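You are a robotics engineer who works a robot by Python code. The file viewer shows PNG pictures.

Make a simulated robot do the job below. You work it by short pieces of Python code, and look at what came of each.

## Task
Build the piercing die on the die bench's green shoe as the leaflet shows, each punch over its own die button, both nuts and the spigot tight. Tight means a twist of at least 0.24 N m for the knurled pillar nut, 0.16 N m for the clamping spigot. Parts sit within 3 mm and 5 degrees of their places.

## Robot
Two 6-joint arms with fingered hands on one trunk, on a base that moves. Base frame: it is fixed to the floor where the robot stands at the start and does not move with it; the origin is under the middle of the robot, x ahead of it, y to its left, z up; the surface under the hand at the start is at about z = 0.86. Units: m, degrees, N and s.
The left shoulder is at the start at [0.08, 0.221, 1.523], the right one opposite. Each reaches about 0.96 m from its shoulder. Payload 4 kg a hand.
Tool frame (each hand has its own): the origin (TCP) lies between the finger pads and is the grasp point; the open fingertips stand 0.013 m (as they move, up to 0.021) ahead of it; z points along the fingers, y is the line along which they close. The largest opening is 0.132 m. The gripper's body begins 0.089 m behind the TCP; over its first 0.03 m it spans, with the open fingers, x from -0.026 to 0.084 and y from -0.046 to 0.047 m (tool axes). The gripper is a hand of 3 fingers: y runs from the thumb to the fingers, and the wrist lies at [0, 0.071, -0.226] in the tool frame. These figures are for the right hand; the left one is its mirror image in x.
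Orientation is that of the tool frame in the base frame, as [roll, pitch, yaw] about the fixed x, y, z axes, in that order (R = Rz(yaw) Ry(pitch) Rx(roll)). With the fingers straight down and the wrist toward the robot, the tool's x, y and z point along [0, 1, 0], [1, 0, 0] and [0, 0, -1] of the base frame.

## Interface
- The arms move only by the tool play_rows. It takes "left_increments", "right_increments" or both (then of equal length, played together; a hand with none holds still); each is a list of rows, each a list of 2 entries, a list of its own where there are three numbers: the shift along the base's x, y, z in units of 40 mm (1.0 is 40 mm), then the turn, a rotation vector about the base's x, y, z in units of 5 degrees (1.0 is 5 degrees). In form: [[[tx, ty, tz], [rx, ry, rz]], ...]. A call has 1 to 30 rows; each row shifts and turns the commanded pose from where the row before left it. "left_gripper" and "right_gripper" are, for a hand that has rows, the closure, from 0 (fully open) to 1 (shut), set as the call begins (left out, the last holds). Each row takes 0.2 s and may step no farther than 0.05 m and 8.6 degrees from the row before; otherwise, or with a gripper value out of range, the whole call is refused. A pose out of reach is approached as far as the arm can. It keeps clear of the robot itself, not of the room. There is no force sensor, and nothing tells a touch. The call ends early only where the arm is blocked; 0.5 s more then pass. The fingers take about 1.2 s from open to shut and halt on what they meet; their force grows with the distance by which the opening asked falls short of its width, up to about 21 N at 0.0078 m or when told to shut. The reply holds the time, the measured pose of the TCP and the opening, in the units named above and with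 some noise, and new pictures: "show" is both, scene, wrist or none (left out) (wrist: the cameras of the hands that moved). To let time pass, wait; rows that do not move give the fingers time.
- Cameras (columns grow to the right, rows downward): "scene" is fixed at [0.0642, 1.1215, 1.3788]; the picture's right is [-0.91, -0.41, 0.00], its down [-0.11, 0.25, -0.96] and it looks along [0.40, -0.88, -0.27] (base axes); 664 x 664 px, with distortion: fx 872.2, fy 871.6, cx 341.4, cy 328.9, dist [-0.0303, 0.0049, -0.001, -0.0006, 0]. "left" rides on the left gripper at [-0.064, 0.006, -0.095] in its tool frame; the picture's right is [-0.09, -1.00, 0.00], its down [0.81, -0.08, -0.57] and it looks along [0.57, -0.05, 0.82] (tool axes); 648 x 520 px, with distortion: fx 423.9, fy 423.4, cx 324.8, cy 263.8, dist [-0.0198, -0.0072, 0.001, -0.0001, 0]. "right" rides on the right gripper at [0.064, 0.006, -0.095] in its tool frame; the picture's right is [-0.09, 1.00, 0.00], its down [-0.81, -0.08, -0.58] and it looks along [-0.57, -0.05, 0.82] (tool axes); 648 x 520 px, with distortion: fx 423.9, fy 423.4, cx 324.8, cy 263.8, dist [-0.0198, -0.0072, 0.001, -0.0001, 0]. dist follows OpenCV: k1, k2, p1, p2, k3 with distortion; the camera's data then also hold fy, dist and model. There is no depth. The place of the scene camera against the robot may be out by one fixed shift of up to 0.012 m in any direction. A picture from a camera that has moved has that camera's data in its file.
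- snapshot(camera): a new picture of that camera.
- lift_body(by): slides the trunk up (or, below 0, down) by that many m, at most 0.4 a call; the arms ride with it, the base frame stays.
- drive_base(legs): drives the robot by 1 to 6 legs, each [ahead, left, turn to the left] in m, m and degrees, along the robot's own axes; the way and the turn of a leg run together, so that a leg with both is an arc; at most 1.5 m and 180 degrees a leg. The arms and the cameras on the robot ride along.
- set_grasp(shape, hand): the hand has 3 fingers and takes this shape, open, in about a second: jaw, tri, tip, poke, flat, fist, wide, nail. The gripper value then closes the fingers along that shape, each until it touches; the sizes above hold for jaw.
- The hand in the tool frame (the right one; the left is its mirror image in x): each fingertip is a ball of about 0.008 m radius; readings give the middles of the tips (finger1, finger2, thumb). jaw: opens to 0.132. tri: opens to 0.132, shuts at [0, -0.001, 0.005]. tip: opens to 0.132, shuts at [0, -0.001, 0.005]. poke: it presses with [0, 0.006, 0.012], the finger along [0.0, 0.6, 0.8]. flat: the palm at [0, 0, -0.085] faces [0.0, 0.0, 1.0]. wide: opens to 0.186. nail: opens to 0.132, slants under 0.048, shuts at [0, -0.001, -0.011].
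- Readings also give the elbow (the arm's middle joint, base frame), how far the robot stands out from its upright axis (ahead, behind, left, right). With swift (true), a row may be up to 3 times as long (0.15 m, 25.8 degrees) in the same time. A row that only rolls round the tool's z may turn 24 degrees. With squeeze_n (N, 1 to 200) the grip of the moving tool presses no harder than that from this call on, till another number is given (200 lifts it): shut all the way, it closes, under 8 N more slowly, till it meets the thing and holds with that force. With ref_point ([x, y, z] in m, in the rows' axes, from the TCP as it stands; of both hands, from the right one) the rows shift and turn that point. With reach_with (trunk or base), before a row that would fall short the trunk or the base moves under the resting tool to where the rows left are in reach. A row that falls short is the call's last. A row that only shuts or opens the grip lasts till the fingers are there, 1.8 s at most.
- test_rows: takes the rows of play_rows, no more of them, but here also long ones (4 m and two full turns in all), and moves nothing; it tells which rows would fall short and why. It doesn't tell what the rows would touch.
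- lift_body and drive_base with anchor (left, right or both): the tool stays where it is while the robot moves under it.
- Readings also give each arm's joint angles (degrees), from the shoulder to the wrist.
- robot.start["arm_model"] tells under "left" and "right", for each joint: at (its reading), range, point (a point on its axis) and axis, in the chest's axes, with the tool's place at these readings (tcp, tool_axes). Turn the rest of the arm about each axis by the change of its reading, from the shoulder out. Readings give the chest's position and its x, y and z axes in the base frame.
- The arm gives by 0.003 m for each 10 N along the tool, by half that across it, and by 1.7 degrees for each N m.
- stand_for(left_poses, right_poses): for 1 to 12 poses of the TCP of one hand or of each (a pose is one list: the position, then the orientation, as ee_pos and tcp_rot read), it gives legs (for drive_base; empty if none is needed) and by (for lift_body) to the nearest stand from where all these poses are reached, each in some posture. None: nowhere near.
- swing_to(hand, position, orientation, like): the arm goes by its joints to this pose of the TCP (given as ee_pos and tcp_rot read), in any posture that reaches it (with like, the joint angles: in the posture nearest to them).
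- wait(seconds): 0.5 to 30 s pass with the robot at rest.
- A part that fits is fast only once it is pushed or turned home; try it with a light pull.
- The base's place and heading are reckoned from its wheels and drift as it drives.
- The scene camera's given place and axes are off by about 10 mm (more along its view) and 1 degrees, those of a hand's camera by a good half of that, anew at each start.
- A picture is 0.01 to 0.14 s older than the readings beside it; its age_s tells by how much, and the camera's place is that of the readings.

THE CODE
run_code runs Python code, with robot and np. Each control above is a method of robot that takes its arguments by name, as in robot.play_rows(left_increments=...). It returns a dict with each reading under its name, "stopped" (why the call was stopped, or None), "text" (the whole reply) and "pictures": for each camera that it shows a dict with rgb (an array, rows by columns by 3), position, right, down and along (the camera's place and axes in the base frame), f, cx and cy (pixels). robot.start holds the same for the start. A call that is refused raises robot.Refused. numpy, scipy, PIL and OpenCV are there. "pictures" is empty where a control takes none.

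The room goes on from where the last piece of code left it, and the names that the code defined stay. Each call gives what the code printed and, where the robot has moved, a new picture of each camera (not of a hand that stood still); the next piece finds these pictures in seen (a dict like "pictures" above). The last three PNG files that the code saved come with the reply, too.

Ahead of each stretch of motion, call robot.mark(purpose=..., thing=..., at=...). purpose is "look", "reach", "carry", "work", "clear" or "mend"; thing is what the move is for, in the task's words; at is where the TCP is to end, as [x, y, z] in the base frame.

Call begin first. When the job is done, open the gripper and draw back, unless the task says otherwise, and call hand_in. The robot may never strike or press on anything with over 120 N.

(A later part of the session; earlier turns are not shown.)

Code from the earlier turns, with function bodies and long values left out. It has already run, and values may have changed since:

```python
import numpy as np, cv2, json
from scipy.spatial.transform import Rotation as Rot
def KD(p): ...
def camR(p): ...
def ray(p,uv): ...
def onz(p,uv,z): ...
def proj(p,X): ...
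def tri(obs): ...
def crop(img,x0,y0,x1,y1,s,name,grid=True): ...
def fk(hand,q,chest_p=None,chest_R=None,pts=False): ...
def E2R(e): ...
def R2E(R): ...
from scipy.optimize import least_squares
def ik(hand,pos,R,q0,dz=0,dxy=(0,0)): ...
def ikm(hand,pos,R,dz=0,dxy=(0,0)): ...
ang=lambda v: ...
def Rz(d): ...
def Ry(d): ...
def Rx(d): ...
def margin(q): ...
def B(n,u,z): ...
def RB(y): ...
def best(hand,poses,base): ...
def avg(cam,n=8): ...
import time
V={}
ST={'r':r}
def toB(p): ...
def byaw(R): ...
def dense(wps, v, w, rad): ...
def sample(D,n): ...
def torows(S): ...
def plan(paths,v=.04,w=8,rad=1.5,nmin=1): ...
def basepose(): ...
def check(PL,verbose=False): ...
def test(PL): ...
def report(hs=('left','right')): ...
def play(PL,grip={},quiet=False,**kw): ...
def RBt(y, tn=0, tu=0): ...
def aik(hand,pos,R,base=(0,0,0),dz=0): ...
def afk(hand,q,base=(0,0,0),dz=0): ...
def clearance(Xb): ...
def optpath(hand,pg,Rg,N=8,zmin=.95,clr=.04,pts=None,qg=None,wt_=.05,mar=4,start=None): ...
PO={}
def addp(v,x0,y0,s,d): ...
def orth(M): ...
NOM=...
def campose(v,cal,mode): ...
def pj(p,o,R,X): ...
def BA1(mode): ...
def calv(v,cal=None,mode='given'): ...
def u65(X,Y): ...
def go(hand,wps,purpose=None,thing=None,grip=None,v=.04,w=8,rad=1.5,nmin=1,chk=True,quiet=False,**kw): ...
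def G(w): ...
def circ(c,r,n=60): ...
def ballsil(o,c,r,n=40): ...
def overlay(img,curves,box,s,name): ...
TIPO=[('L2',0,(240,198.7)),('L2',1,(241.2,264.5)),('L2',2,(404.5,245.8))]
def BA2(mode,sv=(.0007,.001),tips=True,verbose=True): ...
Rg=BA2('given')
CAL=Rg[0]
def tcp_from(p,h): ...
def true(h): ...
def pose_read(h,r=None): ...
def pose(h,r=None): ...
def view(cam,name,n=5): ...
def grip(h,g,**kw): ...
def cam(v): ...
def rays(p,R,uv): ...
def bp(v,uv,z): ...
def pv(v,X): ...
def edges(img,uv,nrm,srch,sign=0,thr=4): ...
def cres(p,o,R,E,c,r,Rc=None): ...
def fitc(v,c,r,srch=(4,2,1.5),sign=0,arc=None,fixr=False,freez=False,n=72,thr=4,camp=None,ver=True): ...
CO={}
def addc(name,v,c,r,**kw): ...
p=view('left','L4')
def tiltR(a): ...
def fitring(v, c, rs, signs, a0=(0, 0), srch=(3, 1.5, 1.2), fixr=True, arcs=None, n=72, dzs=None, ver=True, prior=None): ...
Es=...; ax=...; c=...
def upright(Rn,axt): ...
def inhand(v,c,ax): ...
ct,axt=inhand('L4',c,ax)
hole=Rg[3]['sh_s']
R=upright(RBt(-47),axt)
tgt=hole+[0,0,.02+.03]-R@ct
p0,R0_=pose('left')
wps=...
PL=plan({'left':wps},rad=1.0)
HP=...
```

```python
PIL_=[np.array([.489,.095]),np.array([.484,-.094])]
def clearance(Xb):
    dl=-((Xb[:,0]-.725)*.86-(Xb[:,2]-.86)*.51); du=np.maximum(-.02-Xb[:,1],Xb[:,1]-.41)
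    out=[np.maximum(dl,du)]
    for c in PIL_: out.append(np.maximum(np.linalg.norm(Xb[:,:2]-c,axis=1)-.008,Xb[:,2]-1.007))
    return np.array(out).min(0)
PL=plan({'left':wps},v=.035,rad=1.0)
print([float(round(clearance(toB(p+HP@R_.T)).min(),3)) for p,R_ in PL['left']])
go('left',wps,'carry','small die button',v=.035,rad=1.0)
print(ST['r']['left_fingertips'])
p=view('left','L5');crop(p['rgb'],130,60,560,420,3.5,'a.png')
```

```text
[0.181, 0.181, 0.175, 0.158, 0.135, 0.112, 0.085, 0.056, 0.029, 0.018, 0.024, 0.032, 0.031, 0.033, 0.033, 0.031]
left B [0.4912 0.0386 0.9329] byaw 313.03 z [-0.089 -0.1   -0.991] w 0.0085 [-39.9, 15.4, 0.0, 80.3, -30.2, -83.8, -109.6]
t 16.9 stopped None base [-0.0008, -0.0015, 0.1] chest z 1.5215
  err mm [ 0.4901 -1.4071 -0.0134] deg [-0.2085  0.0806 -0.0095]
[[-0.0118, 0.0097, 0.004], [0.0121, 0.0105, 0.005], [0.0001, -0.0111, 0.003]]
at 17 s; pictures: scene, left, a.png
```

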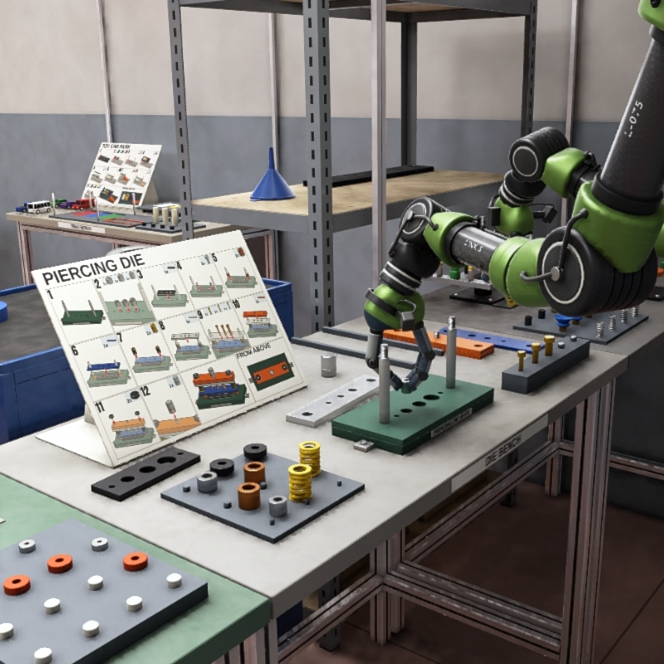

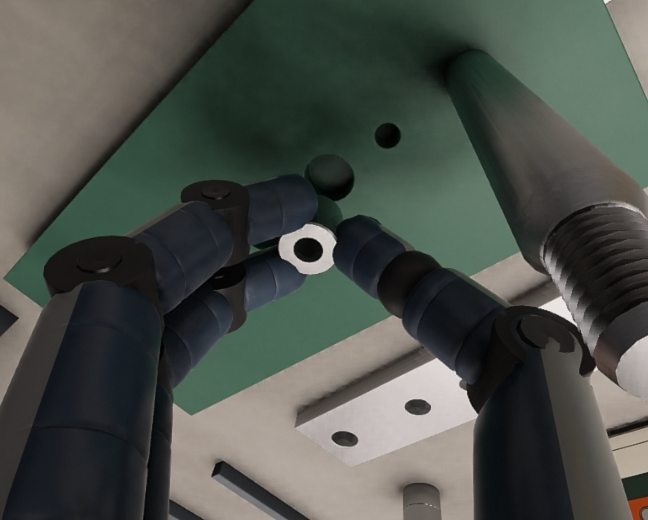

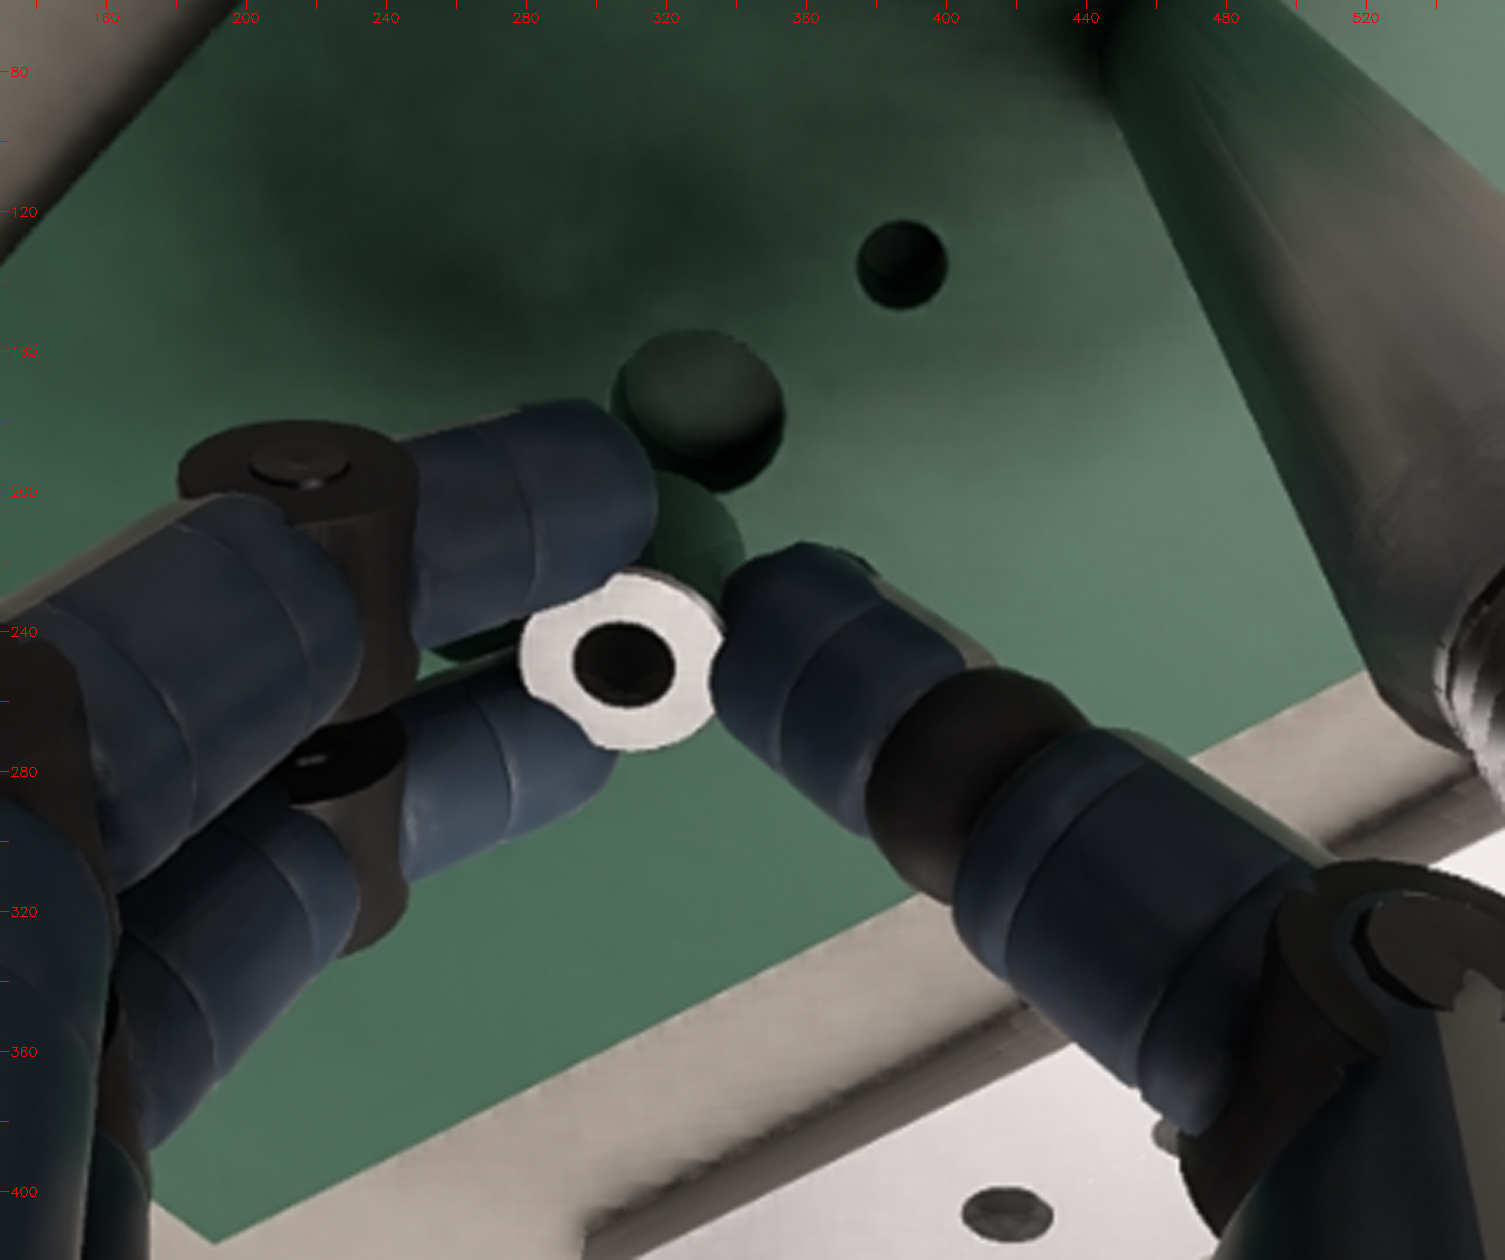

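```python
addp('L5',130,60,3.5,dict(shoe_fr=(215,1243),alu_nr=(582,1239),alu_b=(1466,1214) if 0 else (1008,1214)))
addp('L5',0,0,1,dict(shoe_nr=(3.5,278.5),alu_R=(345.3,439.2)))
addc('sh_s_c','L5',bp('L5',(329.5,177),.885),.0095,sign=0,arc=[(-180,60)],thr=2)
addc('sh_dL_c','L5',bp('L5',(387.5,135),.885),.0045,sign=1)
for k,uv,r_ in(('sh_s_c',(500.3,398.5),.0095),('sh_m_c',(485.3,376.8),.0115),('sh_dL_c',(510.8,413.5),.0045)): addc(k,'R1',bp('R1',uv,.885),r_,sign=1,srch=(2,1.5))
for k,uv,r_,arc in(('sh_s_c',(215.7,480.4),.0095,[(60,300)]),('sh_m_c',(200,501.5),.0115,None)): addc(k,'L2',bp('L2',uv,.885),r_,sign=1,srch=(2,1.5),arc=arc)
for v,d in(('L5',dict(R=(344.8,438.7),b=(417.5,406.4))),('R0',dict(R=(234.5,239),b=(228,140),m=(223.5,63))),('R1',dict(R=(292.3,380.8),b=(332,411.8),m=(353.8,428.8),L=(404.3,468))),('L2',dict(L=(425,462.4),m=(366.4,516)))):
    for k,uv in d.items():
        addc('alu_%s_c'%k,v,bp(v,uv,.872),dict(R=.0085,L=.0085,b=.0075,m=.006)[k],sign=1,srch=(2.5,1.5))
        PO['alu_'+k].pop(v,None)
for v,d in(('L0',dict(dR=(442.4,19.5),b=(418.4,80.6),m=(391.2,149.5),s=(368.6,206.4),dL=(354,242.6))),('L1',dict(dR=(468.5,88.8),b=(501.3,91),m=(544.7,94.7),s=(586.8,98.7),dL=(618.3,102)))):
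    for k,uv in d.items():
        addc('blk_%s_c'%k,v,bp(v,uv,.8692),dict(dR=.0045,dL=.0045,b=.0135,m=.0115,s=.0095)[k],sign=0,srch=(2,1.2))
c,ax,Es=fitring('L5',bp('L5',(307.5,249),.9345),[.0042,.0085],[1,-1],arcs=[None,[(50,100),(170,215),(-85,-30)]])
```

```text
L5 B [487.6157  36.287  885.    ] dia 19.16 n 45/72 rms 0.24
L5 B [488.3684  63.0873 885.    ] dia 9.05 n 72/72 rms 0.10
R1 B [486.9485  37.5299 885.    ] dia 18.75 n 72/72 rms 0.08
R1 B [485.8618   1.4533 885.    ] dia 22.70 n 66/72 rms 0.17
R1 B [487.6159  64.5597 885.    ] dia 8.31 n 72/72 rms 0.07
L2 B [487.0724  36.5421 885.    ] dia 18.99 n 55/72 rms 0.13
L2 B [486.1155   0.4047 885.    ] dia 22.70 n 72/72 rms 0.14
L5 B [635.3108 -81.3079 872.    ] dia 17.37 n 72/72 rms 0.18
L5 B [632.5465 -22.4978 872.    ] dia 15.08 n 72/72 rms 0.18
R0 B [634.9023 -80.847  872.    ] dia 17.44 n 72/72 rms 0.14
R0 B [632.1786 -22.0192 872.    ] dia 15.14 n 72/72 rms 0.16
R0 B [630.5344  13.8925 872.    ] dia 12.32 n 71/72 rms 0.19
R1 B [635.0464 -80.5352 872.    ] dia 17.23 n 72/72 rms 0.11
R1 B [632.3757 -21.5123 872.    ] dia 14.67 n 72/72 rms 0.13
R1 B [630.7137  14.4168 872.    ] dia 11.68 n 72/72 rms 0.11
R1 B [626.4099 109.5295 872.    ] dia 17.03 n 72/72 rms 0.13
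L2 B [626.5033 108.5729 872.    ] dia 17.30 n 72/72 rms 0.16
L2 B [630.9459  13.0746 872.    ] dia 12.06 n 40/72 rms 0.08
L0 B [681.901  328.3885 869.2   ] dia 9.19 n 72/72 rms 0.16
L0 B [681.1758 355.5366 869.2   ] dia 27.16 n 69/72 rms 0.27
L0 B [679.9387 391.6656 869.2   ] dia 23.16 n 70/72 rms 0.16
L0 B [678.6886 427.849  869.2   ] dia 19.18 n 69/72 rms 0.18
L0 B [677.7931 455.0675 869.2   ] dia 8.78 n 62/72 rms 0.10
L1 B [682.4718 328.0607 869.2   ] dia 8.69 n 72/72 rms 0.15
L1 B [681.454  354.9894 869.2   ] dia 26.88 n 70/72 rms 0.13
L1 B [680.1465 390.9511 869.2   ] dia 22.94 n 71/72 rms 0.14
L1 B [678.9172 426.9661 869.2   ] dia 18.92 n 69/72 rms 0.12
L1 B [678.0415 454.0437 869.2   ] dia 8.70 n 72/72 rms 0.09
L5 B [487.9242  36.2112 934.7617] tool [-0.4564  4.209  -1.368 ] lean B deg [1.9795 2.2123] lean tool [0.4446 4.6971] inl 102 102 rms 0.10 bias -0.04
at 17 s; pictures: none, as the robot has not moved
```

```python
from scipy.sparse import lil_matrix
GROUPS=['blk','alu','sh','or']
def BA3(sv=(.0003,.0005),verbose=True,skip=()):
    names=[k for k in PO if len(PO[k])>1]; cn=[k for k in CO if len(CO[k]['obs'])>1]
    X0=np.array([tri([(calv(v,CAL),uv) for v,uv in PO[k].items()])[0] for k in names])
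    C0=np.array([np.r_[CO[k]['c'],CO[k]['r']] for k in cn])
    hv=sorted({v for k in names for v in PO[k] if V[v].get('hand')}|{v for k in cn for v in CO[k]['obs'] if V[v].get('hand')}); vs=hv+['S1']
    alln=names+cn
    groups=[[i for i,k in enumerate(alln) if k.startswith(g) and k!='shoe_frb'] for g in GROUPS]
    nv=len(hv)*6;n0=19+nv;n1=n0+3*len(names)
    und={(k,v):rays(V[v],np.eye(3),E[::max(1,len(E)//18)]) for k in cn for v,E in CO[k]['obs'].items()}
    def unpack(x):
        cal={h:x[6*i:6*i+6] for i,h in enumerate(('scene','left','right'))};dv=dict(zip(hv,x[19:n0].reshape(-1,6)));cp={}
        for v in vs:
            o,R=campose(v,cal,'given')
            if v in dv:
                Q=Rot.from_rotvec(dv[v][3:]).as_matrix();c=V[v]['tt'][0];o=c+Q@(o-c)+dv[v][:3];R=Q@R
            cp[v]=(o,R)
        return cal,dv,cp,x[n0:n1].reshape(-1,3),x[n1:].reshape(-1,4)
    def f(x,det=False):
        cal,dv,cp,X,C=unpack(x);res=[]
        for v in vs:
            ii=[i for i,k in enumerate(names) if v in PO[k]]
            if not ii: continue
            e=pj(V[v],*cp[v],X[ii])-np.array([PO[names[i]][v] for i in ii]);res.append(e.ravel()/.45)
            if det: print(v,'rms',e.std().round(2),[(names[i],ee.round(1)) for i,ee in zip(ii,e) if np.linalg.norm(ee)>1.2])
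        for k,c in zip(cn,C):
            for v in CO[k]['obs']:
                o,R=cp[v];d=und[k,v]@R.T;t=(c[2]-o[2])/d[:,2];Y=o[:2]+d[:,:2]*t[:,None]-c[:2];rho=np.hypot(*Y.T);e=Y/rho[:,None]
                gr=np.linalg.norm((np.c_[e,-(e*d[:,:2]).sum(1)/d[:,2]]@R)[:,:2],axis=1)*t/V[v]['f']
                ee=(rho-c[3])/gr+x[18]*(-1 if k.endswith('out') else 1);res.append(ee/.4)
                if det and np.sqrt((ee**2).mean())>.35: print(k,v,np.sqrt((ee**2).mean()).round(2))
        Z=np.r_[X[:,2],C[:,2]]
        for g in groups:
            if g: res.append((Z[g]-Z[g].mean())/.0001)
        for v,i,uv in TIPO:
            h=V[v]['hand'];o=NOM[h][0]+NOM[h][1]@cal[h][:3];R=NOM[h][1]@Rot.from_rotvec(cal[h][3:]).as_matrix()
            res.append((pj(V[v],o,R,V[v]['tips'][i])[0]-uv)/3)
        res+=[cal['scene']/([.012]*3+[.017]*3),cal['left']/([.005]*3+[.009]*3),cal['right']/([.005]*3+[.009]*3)]
        res+=[d/([sv[0]]*3+[sv[1]]*3) for d in dv.values()]
        return np.concatenate(res)
    x0=np.r_[CAL['scene'],CAL['left'],CAL['right'],.15,np.zeros(nv),X0.ravel(),C0.ravel()];xs=np.full(len(x0),.001);xs[18]=.1
    s=least_squares(f,x0,x_scale=xs,max_nfev=8);f(s.x,verbose)
    cal,dv,cp,X,C=unpack(s.x);U=np.array([1000]*3+[57.3]*3)
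    sd=np.sqrt(np.diag(np.linalg.inv(s.jac.T@s.jac)))
    print('cost',s.cost,'bias',s.x[18]);print(s.x[:18].reshape(3,6)*U);print('sd',sd[:18].reshape(3,6)*U)
    if verbose:
        for v in dv: print(v,dv[v]*U)
    return cal,dv,cp,dict(zip(names,X)),dict(zip(cn,C))
t=time.time();Rb=BA3();print(time.time()-t)
for k,c_ in Rb[4].items(): print(k,toB(c_[:3])*1000,round(c_[3]*2000,2))
for k in('pilR','shoe_fr','shoe_nr','shoe_fl','shoe_nl','shoe_frb','or_n','or_f'): print(k,toB(Rb[3][k])*1000)
```

```text
L0 rms 0.16 []
L1 rms 0.28 []
L2 rms 0.23 []
L5 rms 3.95 [('alu_nr', array([-1.2, 10. ]))]
R0 rms 0.84 [('alu_nr', array([-2.3, -3. ]))]
R1 rms 0.49 [('alu_nr', array([ 2.5, -0.2]))]
S1 rms 0.45 [('blk_fl', array([-0.8, -1.8]))]
cost 453.4051234616818 bias 0.3106441191621404
[[-2.2515  4.2373  5.2937  0.1079  0.6261  1.017 ]
 [ 1.0506  2.0237 -6.9907  0.0992  0.1388 -0.0999]
 [ 2.0603 -0.5788 -0.5058  0.1953 -1.0432  0.8029]]
sd [[1.9858 2.1983 2.164  0.0908 0.0809 0.0844]
 [0.368  0.4726 0.6009 0.0747 0.0608 0.0401]
 [0.5116 0.5795 0.7814 0.0618 0.084  0.0676]]
L0 [ 0.1378 -0.1584 -0.439  -0.0127  0.0016  0.0165]
L1 [-0.0062  0.2309  0.3978  0.0437 -0.012  -0.0151]
L2 [ 0.1181 -0.3669 -0.1466  0.019   0.0063  0.0093]
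L3 [ 0.0536  0.1427  0.0099 -0.0006 -0.0004 -0.    ]
L5 [-0.3624  0.14    0.1812 -0.0323  0.0176  0.0081]
R0 [ 0.0303  0.0173  0.1437 -0.0069  0.0011 -0.0154]
R1 [ 0.0265 -0.0039 -0.1435 -0.0056  0.005   0.0114]
6.856212615966797
bs_in [442.0838 292.4531 886.7172] 8.63
bs_out [441.9479 292.7261 887.2385] 16.89
sprA_in [458.8171 333.2751 906.8404] 17.96
sh_s_c [487.5016  36.5904 884.5885] 19.45
sh_dL_c [488.2542  63.4944 884.5914] 9.26
sh_m_c [486.425    0.6417 884.6489] 23.28
alu_R_c [635.1403 -81.1096 871.3804] 17.81
alu_b_c [632.5292 -22.3266 871.3218] 15.45
alu_m_c [630.9434  13.5623 871.2425] 12.55
alu_L_c [626.8744 108.5817 871.1428] 17.86
blk_dR_c [681.6713 327.8624 869.9318] 9.32
blk_b_c [680.9673 354.8385 869.8216] 27.25
blk_m_c [679.7185 390.6923 869.8072] 23.36
blk_s_c [678.5122 426.582  869.8246] 19.42
blk_dL_c [677.6388 453.6061 869.8408] 9.15
pilR [ 483.8396  -93.7171 1005.5033]
shoe_fr [ 552.0206 -135.5684  884.5698]
shoe_nr [ 423.2118 -132.5565  884.615 ]
shoe_fl [559.5403 133.6127 884.5268]
shoe_nl [430.2651 137.5541 884.5658]
shoe_frb [ 551.8792 -134.85    859.6203]
or_n [ 566.8517 -349.8257  877.1132]
or_f [ 755.9895 -355.0175  877.0953]
at 17 s; pictures: none, as the robot has not moved
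```

```python
PO['alu_nr'].pop('L5');Rb=BA3();CAL=Rb[0]
for k,c_ in Rb[4].items(): print(k,toB(c_[:3])*1000,round(c_[3]*2000,2))
for k in('pilR','shoe_fr','shoe_nr','shoe_fl','shoe_nl','shoe_frb','or_n','or_f'): print(k,toB(Rb[3][k])*1000)
ZS=Rb[4]['sh_s_c'][2]
hole,_,_=fitc('L5',bp('L5',(329.5,177),ZS),.0095,sign=0,arc=[(-180,60)],thr=2)
fitc('L5',bp('L5',(387.5,135),ZS),.0045,sign=1)
c3,ax3,_=fitring('L3',bp('L3',(318,245),.8877),[.0042,.0085],[1,-1]);
c,ax,Es=fitring('L5',bp('L5',(307.5,249),.9345),[.0042,.0085],[1,-1],arcs=[None,[(50,100),(170,215),(-85,-30)]])
Q=Rot.align_vectors([ax],[[0,0,1]])[0].as_matrix()
overlay(np.clip(V['L5']['rgb']*2.,0,255).astype(np.uint8),[(pv('L5',c-ax*h+circ([0,0,0],.009)@Q.T),col) for h,col in((.02,(255,255,0)),(.01,(255,0,0)))],(260,140,380,280),9,'a.png')
ct,axt=inhand('L5',c,ax);R=upright(RBt(-47),axt);tg=hole+[0,0,.012]-R@ct
print('pillar top in tool',R.T@(B(.490,.0955,1.006)-tg))
```

```text
L0 rms 0.16 []
L1 rms 0.27 []
L2 rms 0.2 []
L5 rms 0.15 []
R0 rms 0.18 []
R1 rms 0.21 []
S1 rms 0.44 [('blk_fl', array([-0.8, -1.8]))]
cost 109.92081966105631 bias 0.30356382849706415
[[-0.3532  4.8651  3.5827  0.1391  0.5533  1.0524]
 [ 0.3819  1.9679 -7.0826  0.1027  0.2593 -0.0215]
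 [ 1.5621 -0.766  -0.9071  0.1666 -0.9654  0.6811]]
sd [[1.9928 2.2044 2.1647 0.0909 0.081  0.0844]
 [0.3707 0.4733 0.602  0.0747 0.0612 0.0403]
 [0.514  0.5803 0.7827 0.0619 0.0844 0.0679]]
L0 [ 0.0373 -0.055  -0.2959 -0.0076  0.0001  0.021 ]
L1 [ 0.0569  0.0179  0.3614  0.0226 -0.01   -0.0237]
L2 [ 0.0276 -0.4013 -0.1471  0.0088  0.0059  0.0111]
L3 [ 0.1004  0.1403  0.0091 -0.0007  0.0002 -0.0002]
L5 [-0.4167  0.3715  0.0754 -0.0029  0.0043  0.0003]
R0 [ 0.115   0.0023  0.1974 -0.0073  0.0015 -0.0004]
R1 [ 0.0787 -0.0745 -0.1967 -0.0056  0.0055 -0.0031]
bs_in [441.7265 292.3653 886.742 ] 8.63
bs_out [441.5903 292.6377 887.2632] 16.89
sprA_in [458.4017 333.1738 906.9778] 17.96
sh_s_c [487.1467  36.6769 884.5283] 19.45
sh_dL_c [487.9058  63.5862 884.5405] 9.26
sh_m_c [486.1065   0.713  884.5546] 23.27
alu_R_c [634.917  -81.0468 871.5031] 17.81
alu_b_c [632.2014 -22.2341 871.5198] 15.45
alu_m_c [630.5658  13.6476 871.5293] 12.55
alu_L_c [626.4159 108.6401 871.4861] 17.85
blk_dR_c [681.7354 327.9154 869.8322] 9.33
blk_b_c [681.0254 354.9425 869.7243] 27.28
blk_m_c [679.7697 390.8597 869.7177] 23.39
blk_s_c [678.557  426.8118 869.7416] 19.44
blk_dL_c [677.6807 453.8859 869.7593] 9.15
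pilR [ 483.6847  -93.9495 1005.6228]
shoe_fr [ 551.8364 -135.505   884.46  ]
shoe_nr [ 422.9951 -132.3873  884.4555]
shoe_fl [559.1829 133.5935 884.4735]
shoe_nl [429.9156 137.5477 884.478 ]
shoe_frb [ 551.8377 -135.1009  859.8573]
or_n [ 567.2815 -350.0899  877.3639]
or_f [ 756.6934 -355.1133  877.3434]
L5 B [487.6108  36.4686 884.5283] dia 19.19 n 45/72 rms 0.24
L5 B [488.3848  63.3159 884.5283] dia 9.06 n 72/72 rms 0.10
L3 B [441.4239 292.7115 887.6353] tool [-0.8789  1.2047  0.801 ] lean B deg [0.0683 0.0336] lean tool [-0.2477 -0.1012] inl 145 145 rms 0.13 bias -0.01
L5 B [487.8936  36.4768 934.5557] tool [-0.6739  4.0244 -1.1877] lean B deg [2.0231 2.1946] lean tool [0.4873 4.6772] inl 102 102 rms 0.10 bias -0.04
pillar top in tool [-0.0413 -0.0289 -0.1141]
at 17 s; pictures: a.png
```

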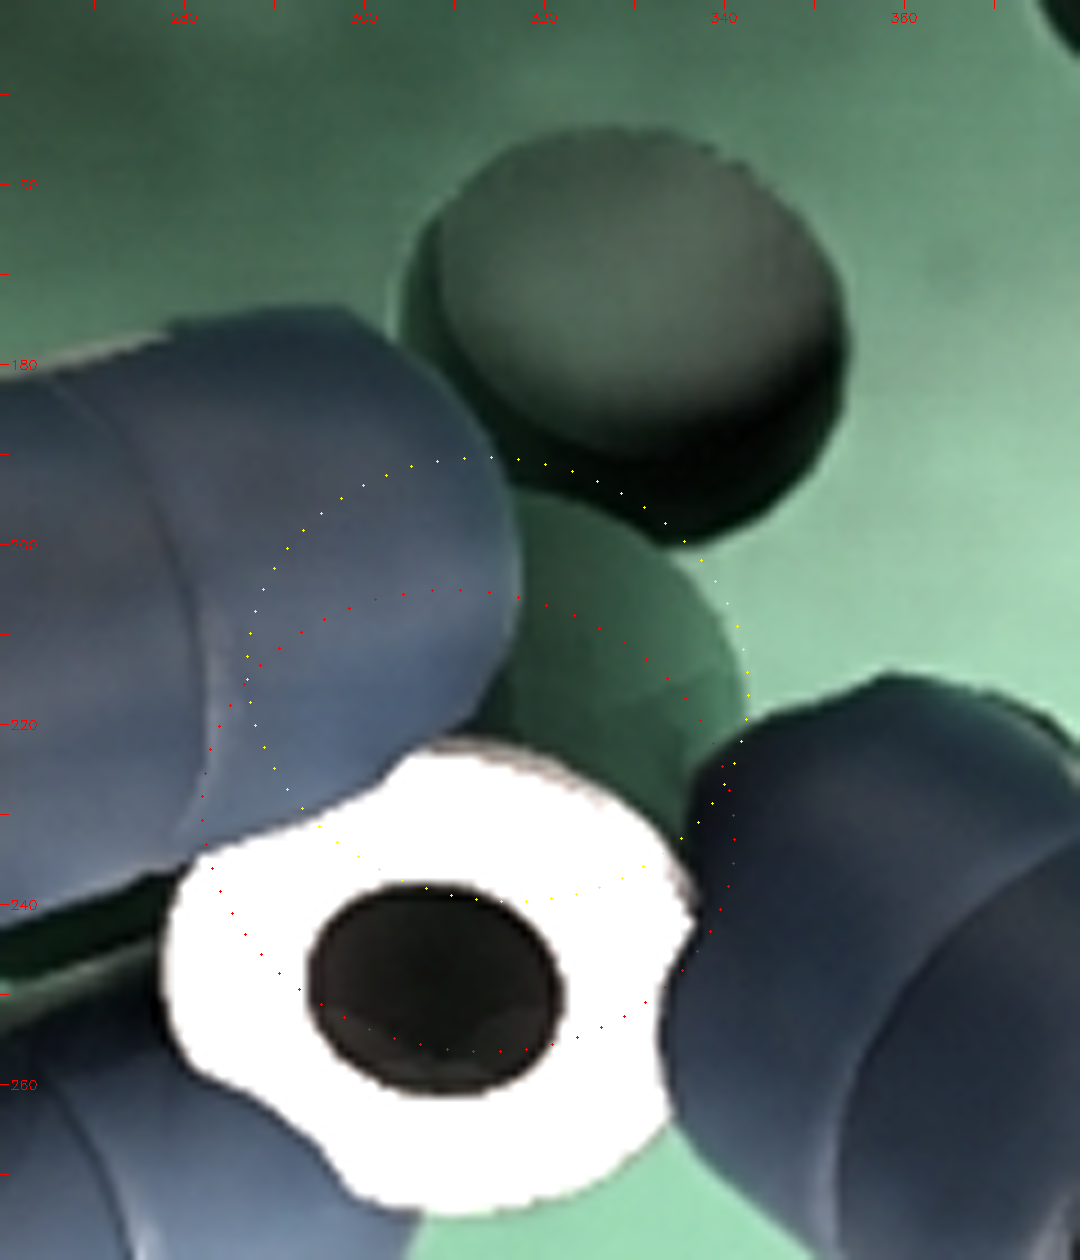

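```python
HB=.018
tg=hole+[0,0,HB+.004]-R@ct
go('left',[(tg,R)],'carry','small die button',v=.015)
def meas_held(v,ct,axt,rs,signs,arcs=None,**kw):
    tp,tR=V[v]['tt'];a=tR@axt
    return fitring(v,tp+tR@ct,rs,signs,a0=Rot.align_vectors([a],[[0,0,1]])[0].as_rotvec()[:2],arcs=arcs,**kw)
ARC=[None,[(50,100),(170,215),(-85,-30)]]
p=view('left','L6');c,ax,_=meas_held('L6',ct,axt,[.0042,.0085],[1,-1],ARC)
d,_,_=fitc('L6',B(.4884,.0633,ZS),.0045,sign=1)
print('bottom-hole',toB(c-ax*HB-hole)*1000)
crop(p['rgb'],200,100,480,330,5,'a.png')
```

```text
left B [0.4922 0.0395 0.9037] byaw 313.13 z [-0.0507 -0.0627 -0.9967] w 0.0084 [-41.1, 15.3, 0.0, 75.3, -33.8, -79.3, -105.4]
t 18.1 stopped None base [-0.0008, -0.0015, 0.1] chest z 1.5215
  err mm [ 1.218   0.8198 -1.2786] deg [-0.0776 -0.1667  0.1111]
L6 B [488.9687  37.7809 905.5681] tool [-0.9377  3.6093 -1.5524] lean B deg [0.8779 0.3519] lean tool [0.9817 3.6933] inl 104 104 rms 0.12 bias -0.02
L6 B [488.14    63.5609 884.5283] dia 9.06 n 72/72 rms 0.25
bottom-hole [1.0821 1.2018 3.0423]
at 18 s; pictures: scene, left, a.png
```

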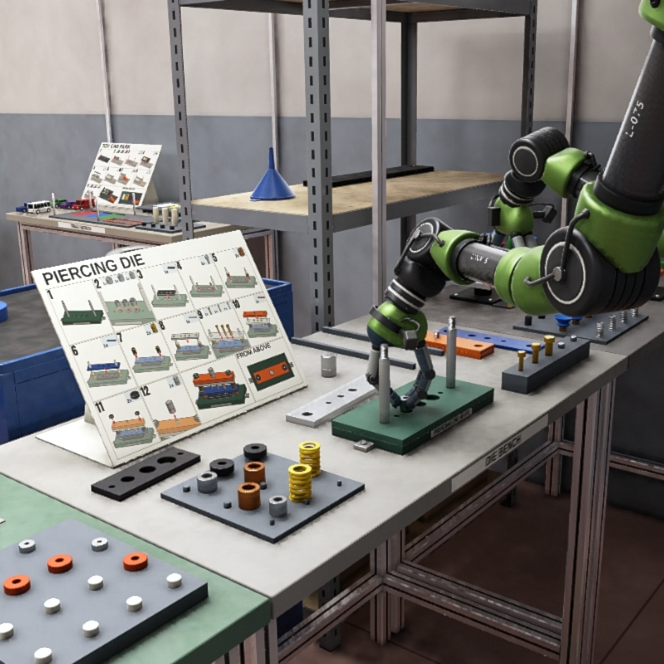

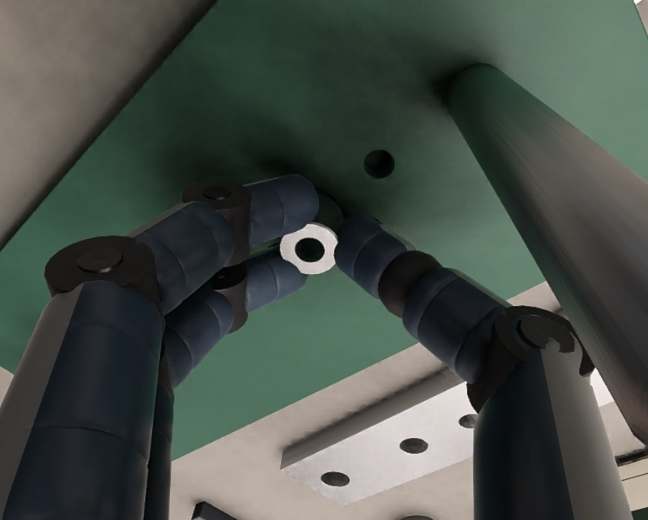

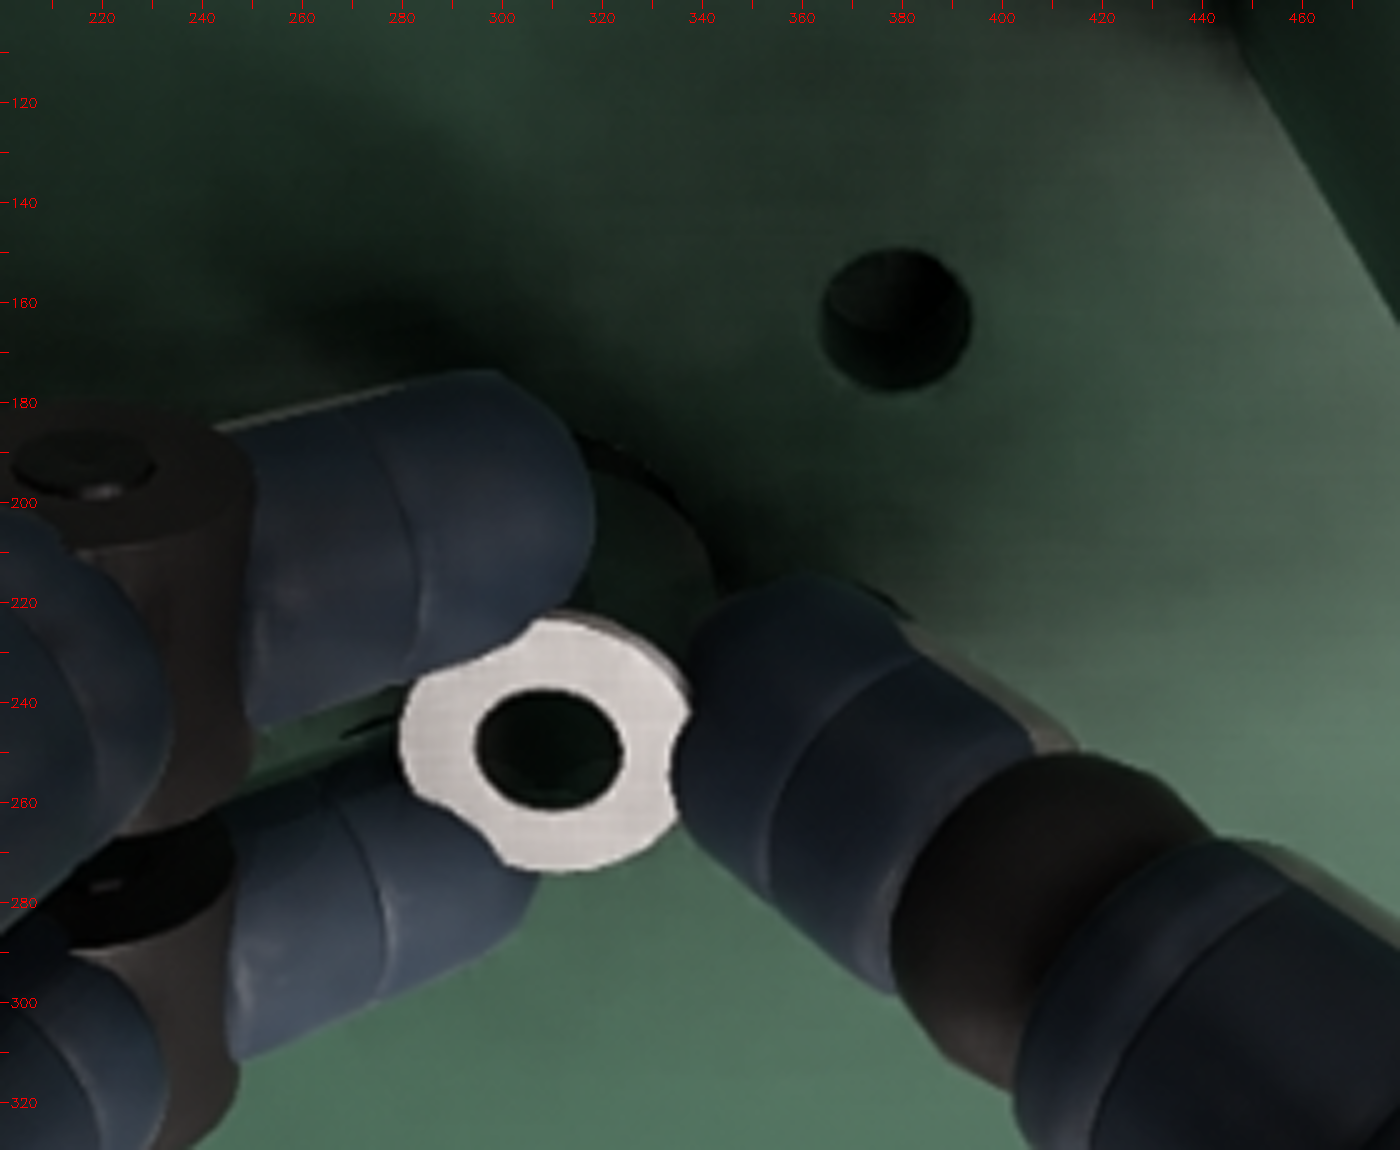

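```python
hole=hole+B(-.00015,.00015,0)
ct,axt=inhand('L6',c,ax);R=upright(RBt(-47),axt)
tg=hole+[0,0,HB+.002]-R@ct
go('left',[(tg,R)],v=.015)
p=view('left','L7');c,ax,_=meas_held('L7',ct,axt,[.0042,.0085],[1,-1],ARC)
d,_,_=fitc('L7',B(.4884,.0633,ZS),.0045,sign=1)
print('bottom-hole',toB(c-ax*HB-hole)*1000)
```

```text
left B [0.4897 0.0389 0.9031] byaw 313.01 z [-0.0389 -0.0509 -0.9979] w 0.0084 [-41.8, 15.0, 0.0, 75.5, -34.8, -79.2, -104.5]
t 18.6 stopped None base [-0.0008, -0.0015, 0.1] chest z 1.5215
  err mm [-1.0167  0.5636  0.3363] deg [ 0.3583  0.1206 -0.0174]
L7 B [486.4653  37.1634 904.8402] tool [-0.9201  3.6029 -1.5266] lean B deg [ 0.1522 -0.3191] lean tool [0.9485 3.7235] inl 102 102 rms 0.11 bias -0.00
L7 B [487.1204  64.5518 884.5283] dia 9.14 n 72/72 rms 0.25
bottom-hole [-1.0433  0.6451  2.3122]
at 19 s; pictures: scene
```

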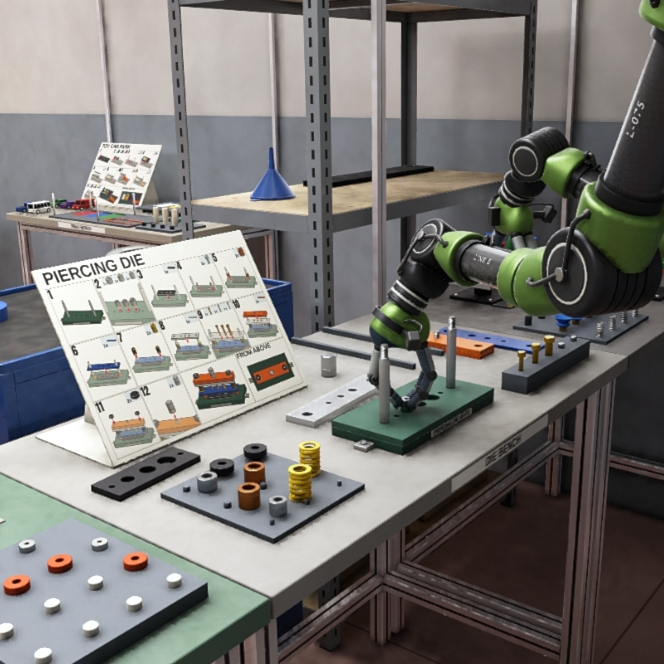

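```python
for i in range(3):
    p=view('left','T',2);print(toB(p['tt'][0])*1000,p['age_s']);fitc('T',B(.4884,.0633,ZS),.0045,sign=1)
r=robot.wait(seconds=.5);ST['r']=r;print(r['time'])
for i in range(2):
    p=view('left','T',2);print(toB(p['tt'][0])*1000,p['age_s']);fitc('T',B(.4884,.0633,ZS),.0045,sign=1)
```

```text
[489.6644  38.8641 903.0991] 0.12
T B [487.1181  64.548  884.5283] dia 9.14 n 72/72 rms 0.25
[489.6644  38.8641 903.0991] 0.12
T B [487.1182  64.5492 884.5283] dia 9.13 n 72/72 rms 0.25
[489.6644  38.8641 903.0991] 0.12
T B [487.1185  64.5491 884.5283] dia 9.14 n 72/72 rms 0.25
19.1
[489.7175  39.038  902.996 ] 0.098
T B [487.3492  64.6846 884.5283] dia 9.13 n 72/72 rms 0.22
[489.7175  39.038  902.996 ] 0.098
T B [487.3502  64.6866 884.5283] dia 9.13 n 72/72 rms 0.23
at 19 s; pictures: scene
```

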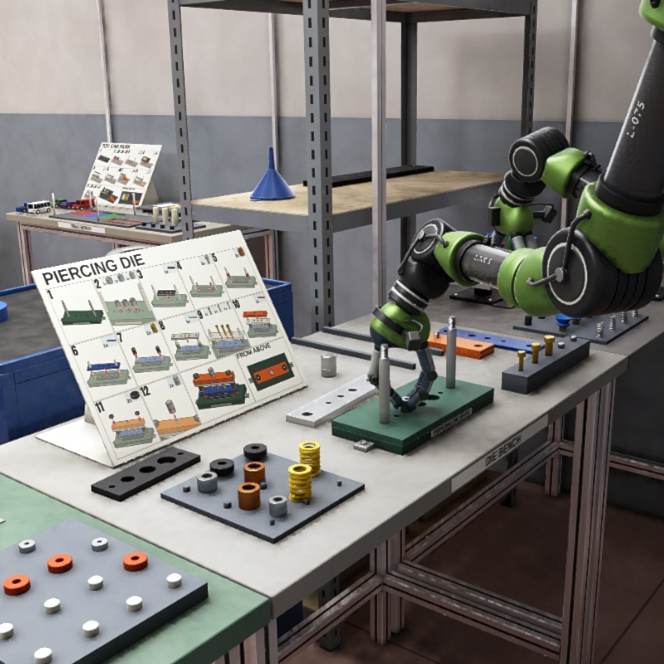

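```python
def rel(h,dB,n=None,rot=None,purpose=None,thing=None,grip=None,v=.012,**kw):
    # shift by dB (bench frame) as a pure increment
    p0,R0_=pose_read(h);d=B(*dB);R1=R0_ if rot is None else rot@R0_
    D=dense([(p0,R0_),(p0+d,R1)],v,8,0);c=D[0][-1];n=n or (1 if c<.35 else int(np.ceil(c+1.3)))
    if purpose: robot.mark(purpose=purpose,thing=thing,at=[float(x) for x in p0+d])
    r=play({h:sample(D,n)},{} if grip is None else {h:grip},quiet=True,**kw)
    p1,_=pose_read(h);print('moved',toB(p1-p0)*1000,'now',toB(p1)*1000,'w',r[h+'_grip_width'],'t',r['time'],r['stopped']);return r
rel('left',(.0001,.0003,-.0065),purpose='carry',thing='small die button',v=.004)
p=view('left','L8',3);c,ax,_=meas_held('L8',ct,axt,[.0042,.0085],[1,-1],ARC)
d,_,_=fitc('L8',B(.4878,.064,ZS),.0045,sign=1);print(toB(c-d)*1000)
```

```text
moved [-1.2189  0.8511 -4.    ] now [489.1606  39.2481 899.6   ] w 0.0084 t 20.0 None
L8 B [487.1292  37.5544 899.5306] tool [-0.6696  3.6692 -1.1511] lean B deg [-0.3762  0.072 ] lean tool [0.356  3.8027] inl 104 104 rms 0.10 bias 0.00
L8 B [488.1254  64.7374 884.5283] dia 9.09 n 72/72 rms 0.26
[ -0.9963 -27.183   15.0023]
at 20 s; pictures: scene, left
```

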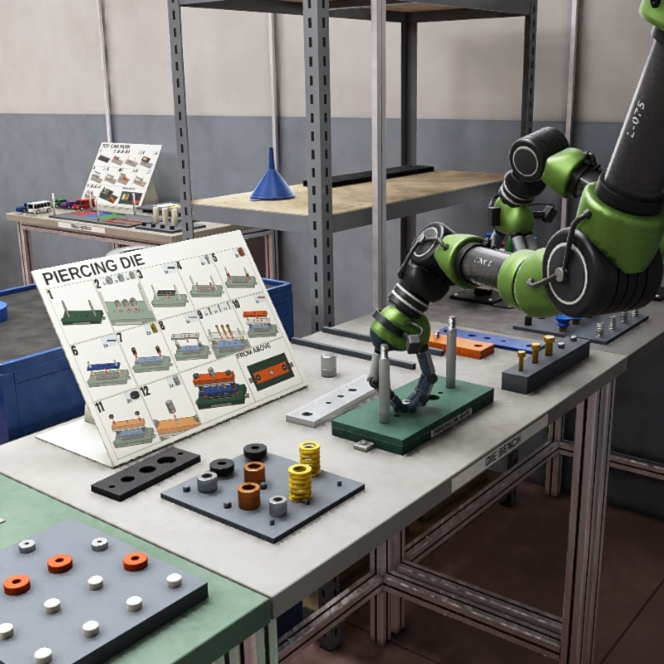

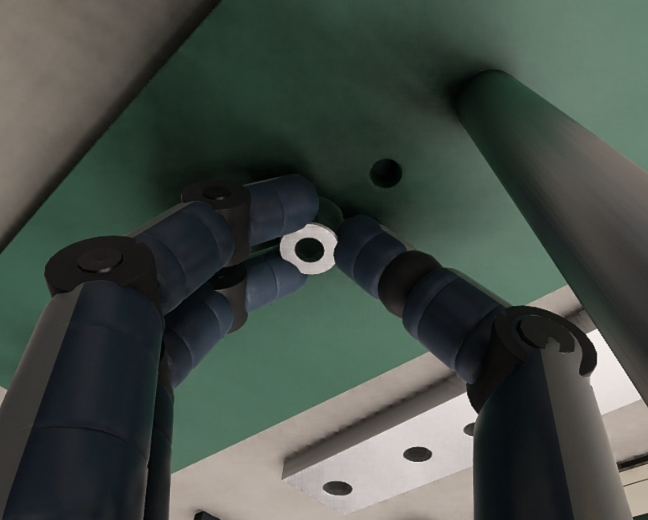

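```python
robot.mark(purpose='clear',thing='small die button',at=list(map(float,pose_read('left')[0])))
grip('left',G(.030))
p=view('left','L9',3);crop(p['rgb'],200,100,480,330,5,'a.png')
```

```text
w 0.0332 [[-0.0121, 0.0229, 0.0055], [0.0129, 0.0233, 0.0049], [-0.0003, -0.026, 0.0037]] None 21.7
at 22 s; pictures: scene, left, a.png
```

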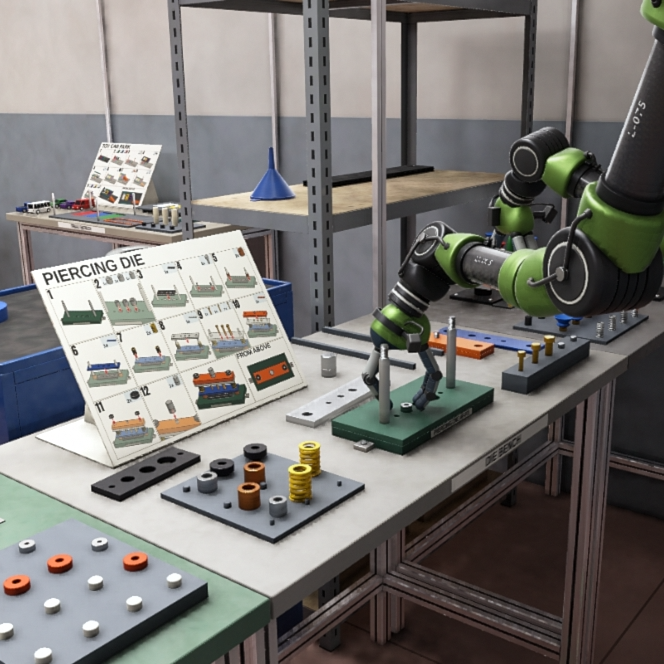

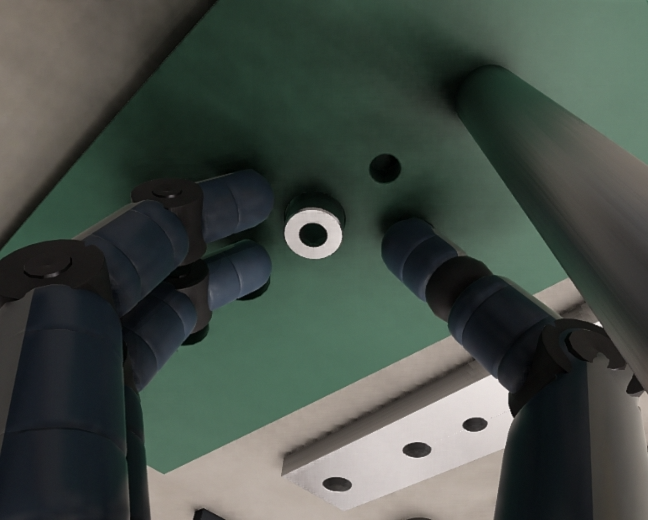

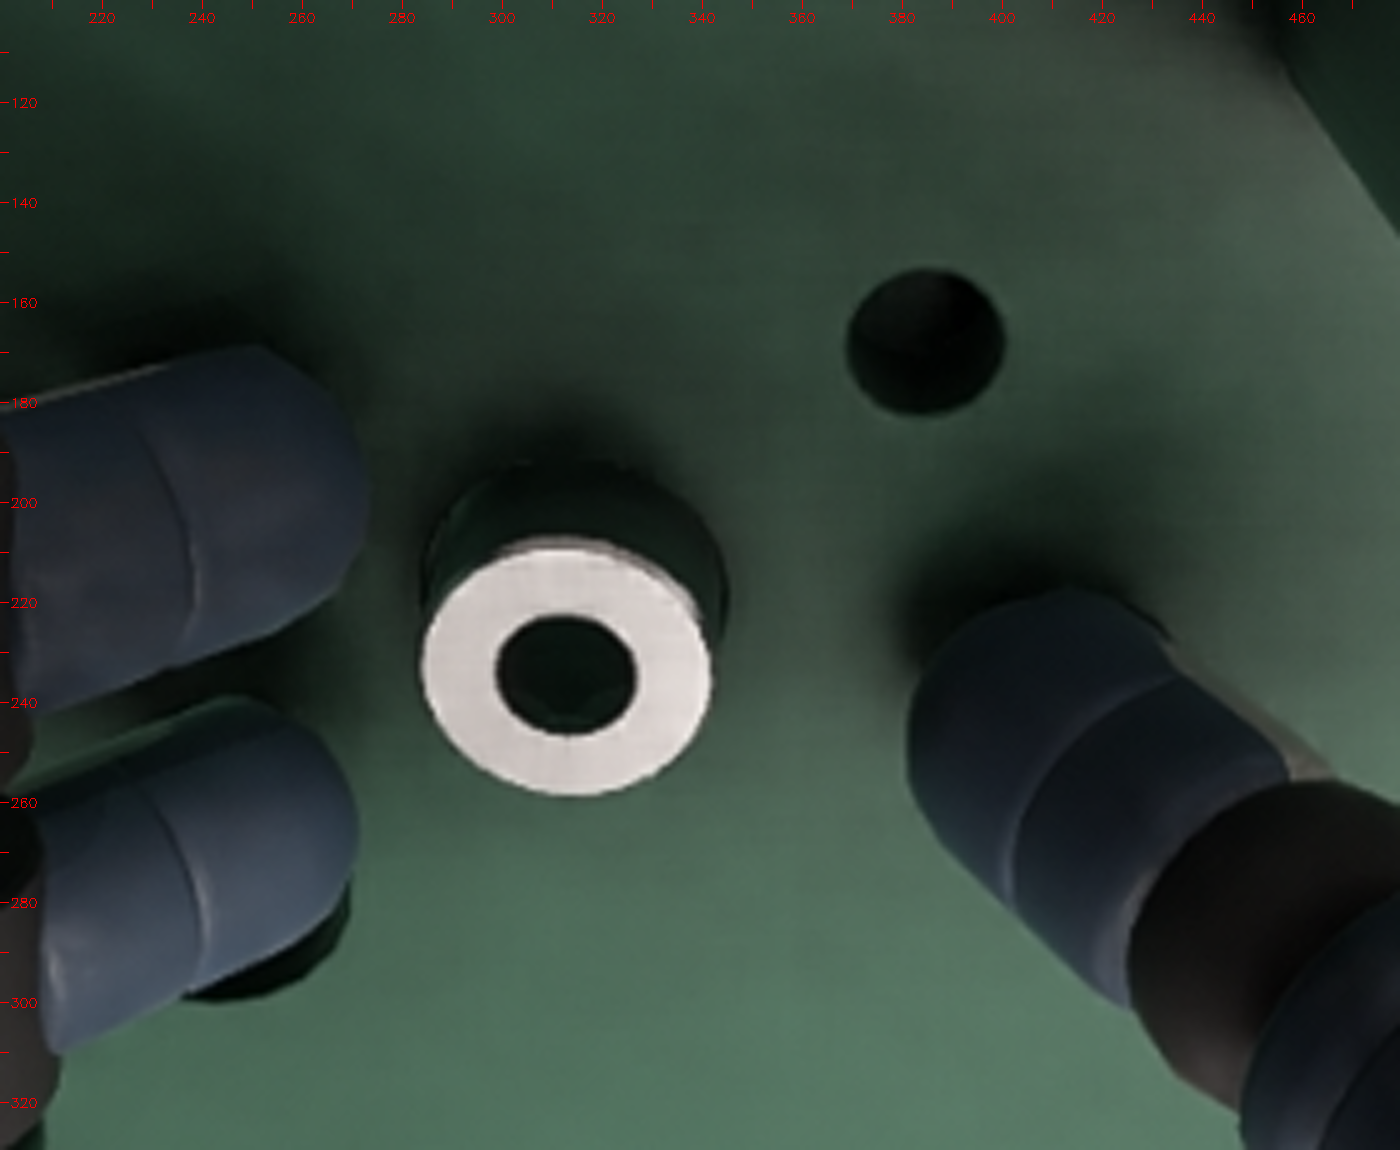

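```python
c,ax,_=fitring('L9',bp('L9',(312.3,234),.894),[.0042,.0085],[1,-1])
d,r_,_=fitc('L9',bp('L9',(384.3,167.5),ZS),.0045,sign=1);print(toB(c-d)*1000)
report(['left'])
crop(view('scene','S2')['rgb'],340,290,470,440,8,'a.png');crop(view('right','R2')['rgb'],400,300,600,520,6,'b.png')
```

```text
L9 B [486.7546  36.8542 894.6871] tool [-1.8242  2.8322  5.2856] lean B deg [ 0.4061 -0.1587] lean tool [1.11   3.1619] inl 143 143 rms 0.10 bias 0.01
L9 B [487.5319  63.3082 884.5283] dia 9.10 n 72/72 rms 0.17
[ -0.7772 -26.454   10.1588]
left B [0.4902 0.0377 0.8998] byaw 312.95 z [-0.0343 -0.049  -0.9982] w 0.0332 [-41.8, 15.1, 0.0, 74.7, -35.3, -78.6, -103.9]
t 21.7 stopped None base [-0.0008, -0.0015, 0.1] chest z 1.5224
at 22 s; pictures: a.png, b.png
```

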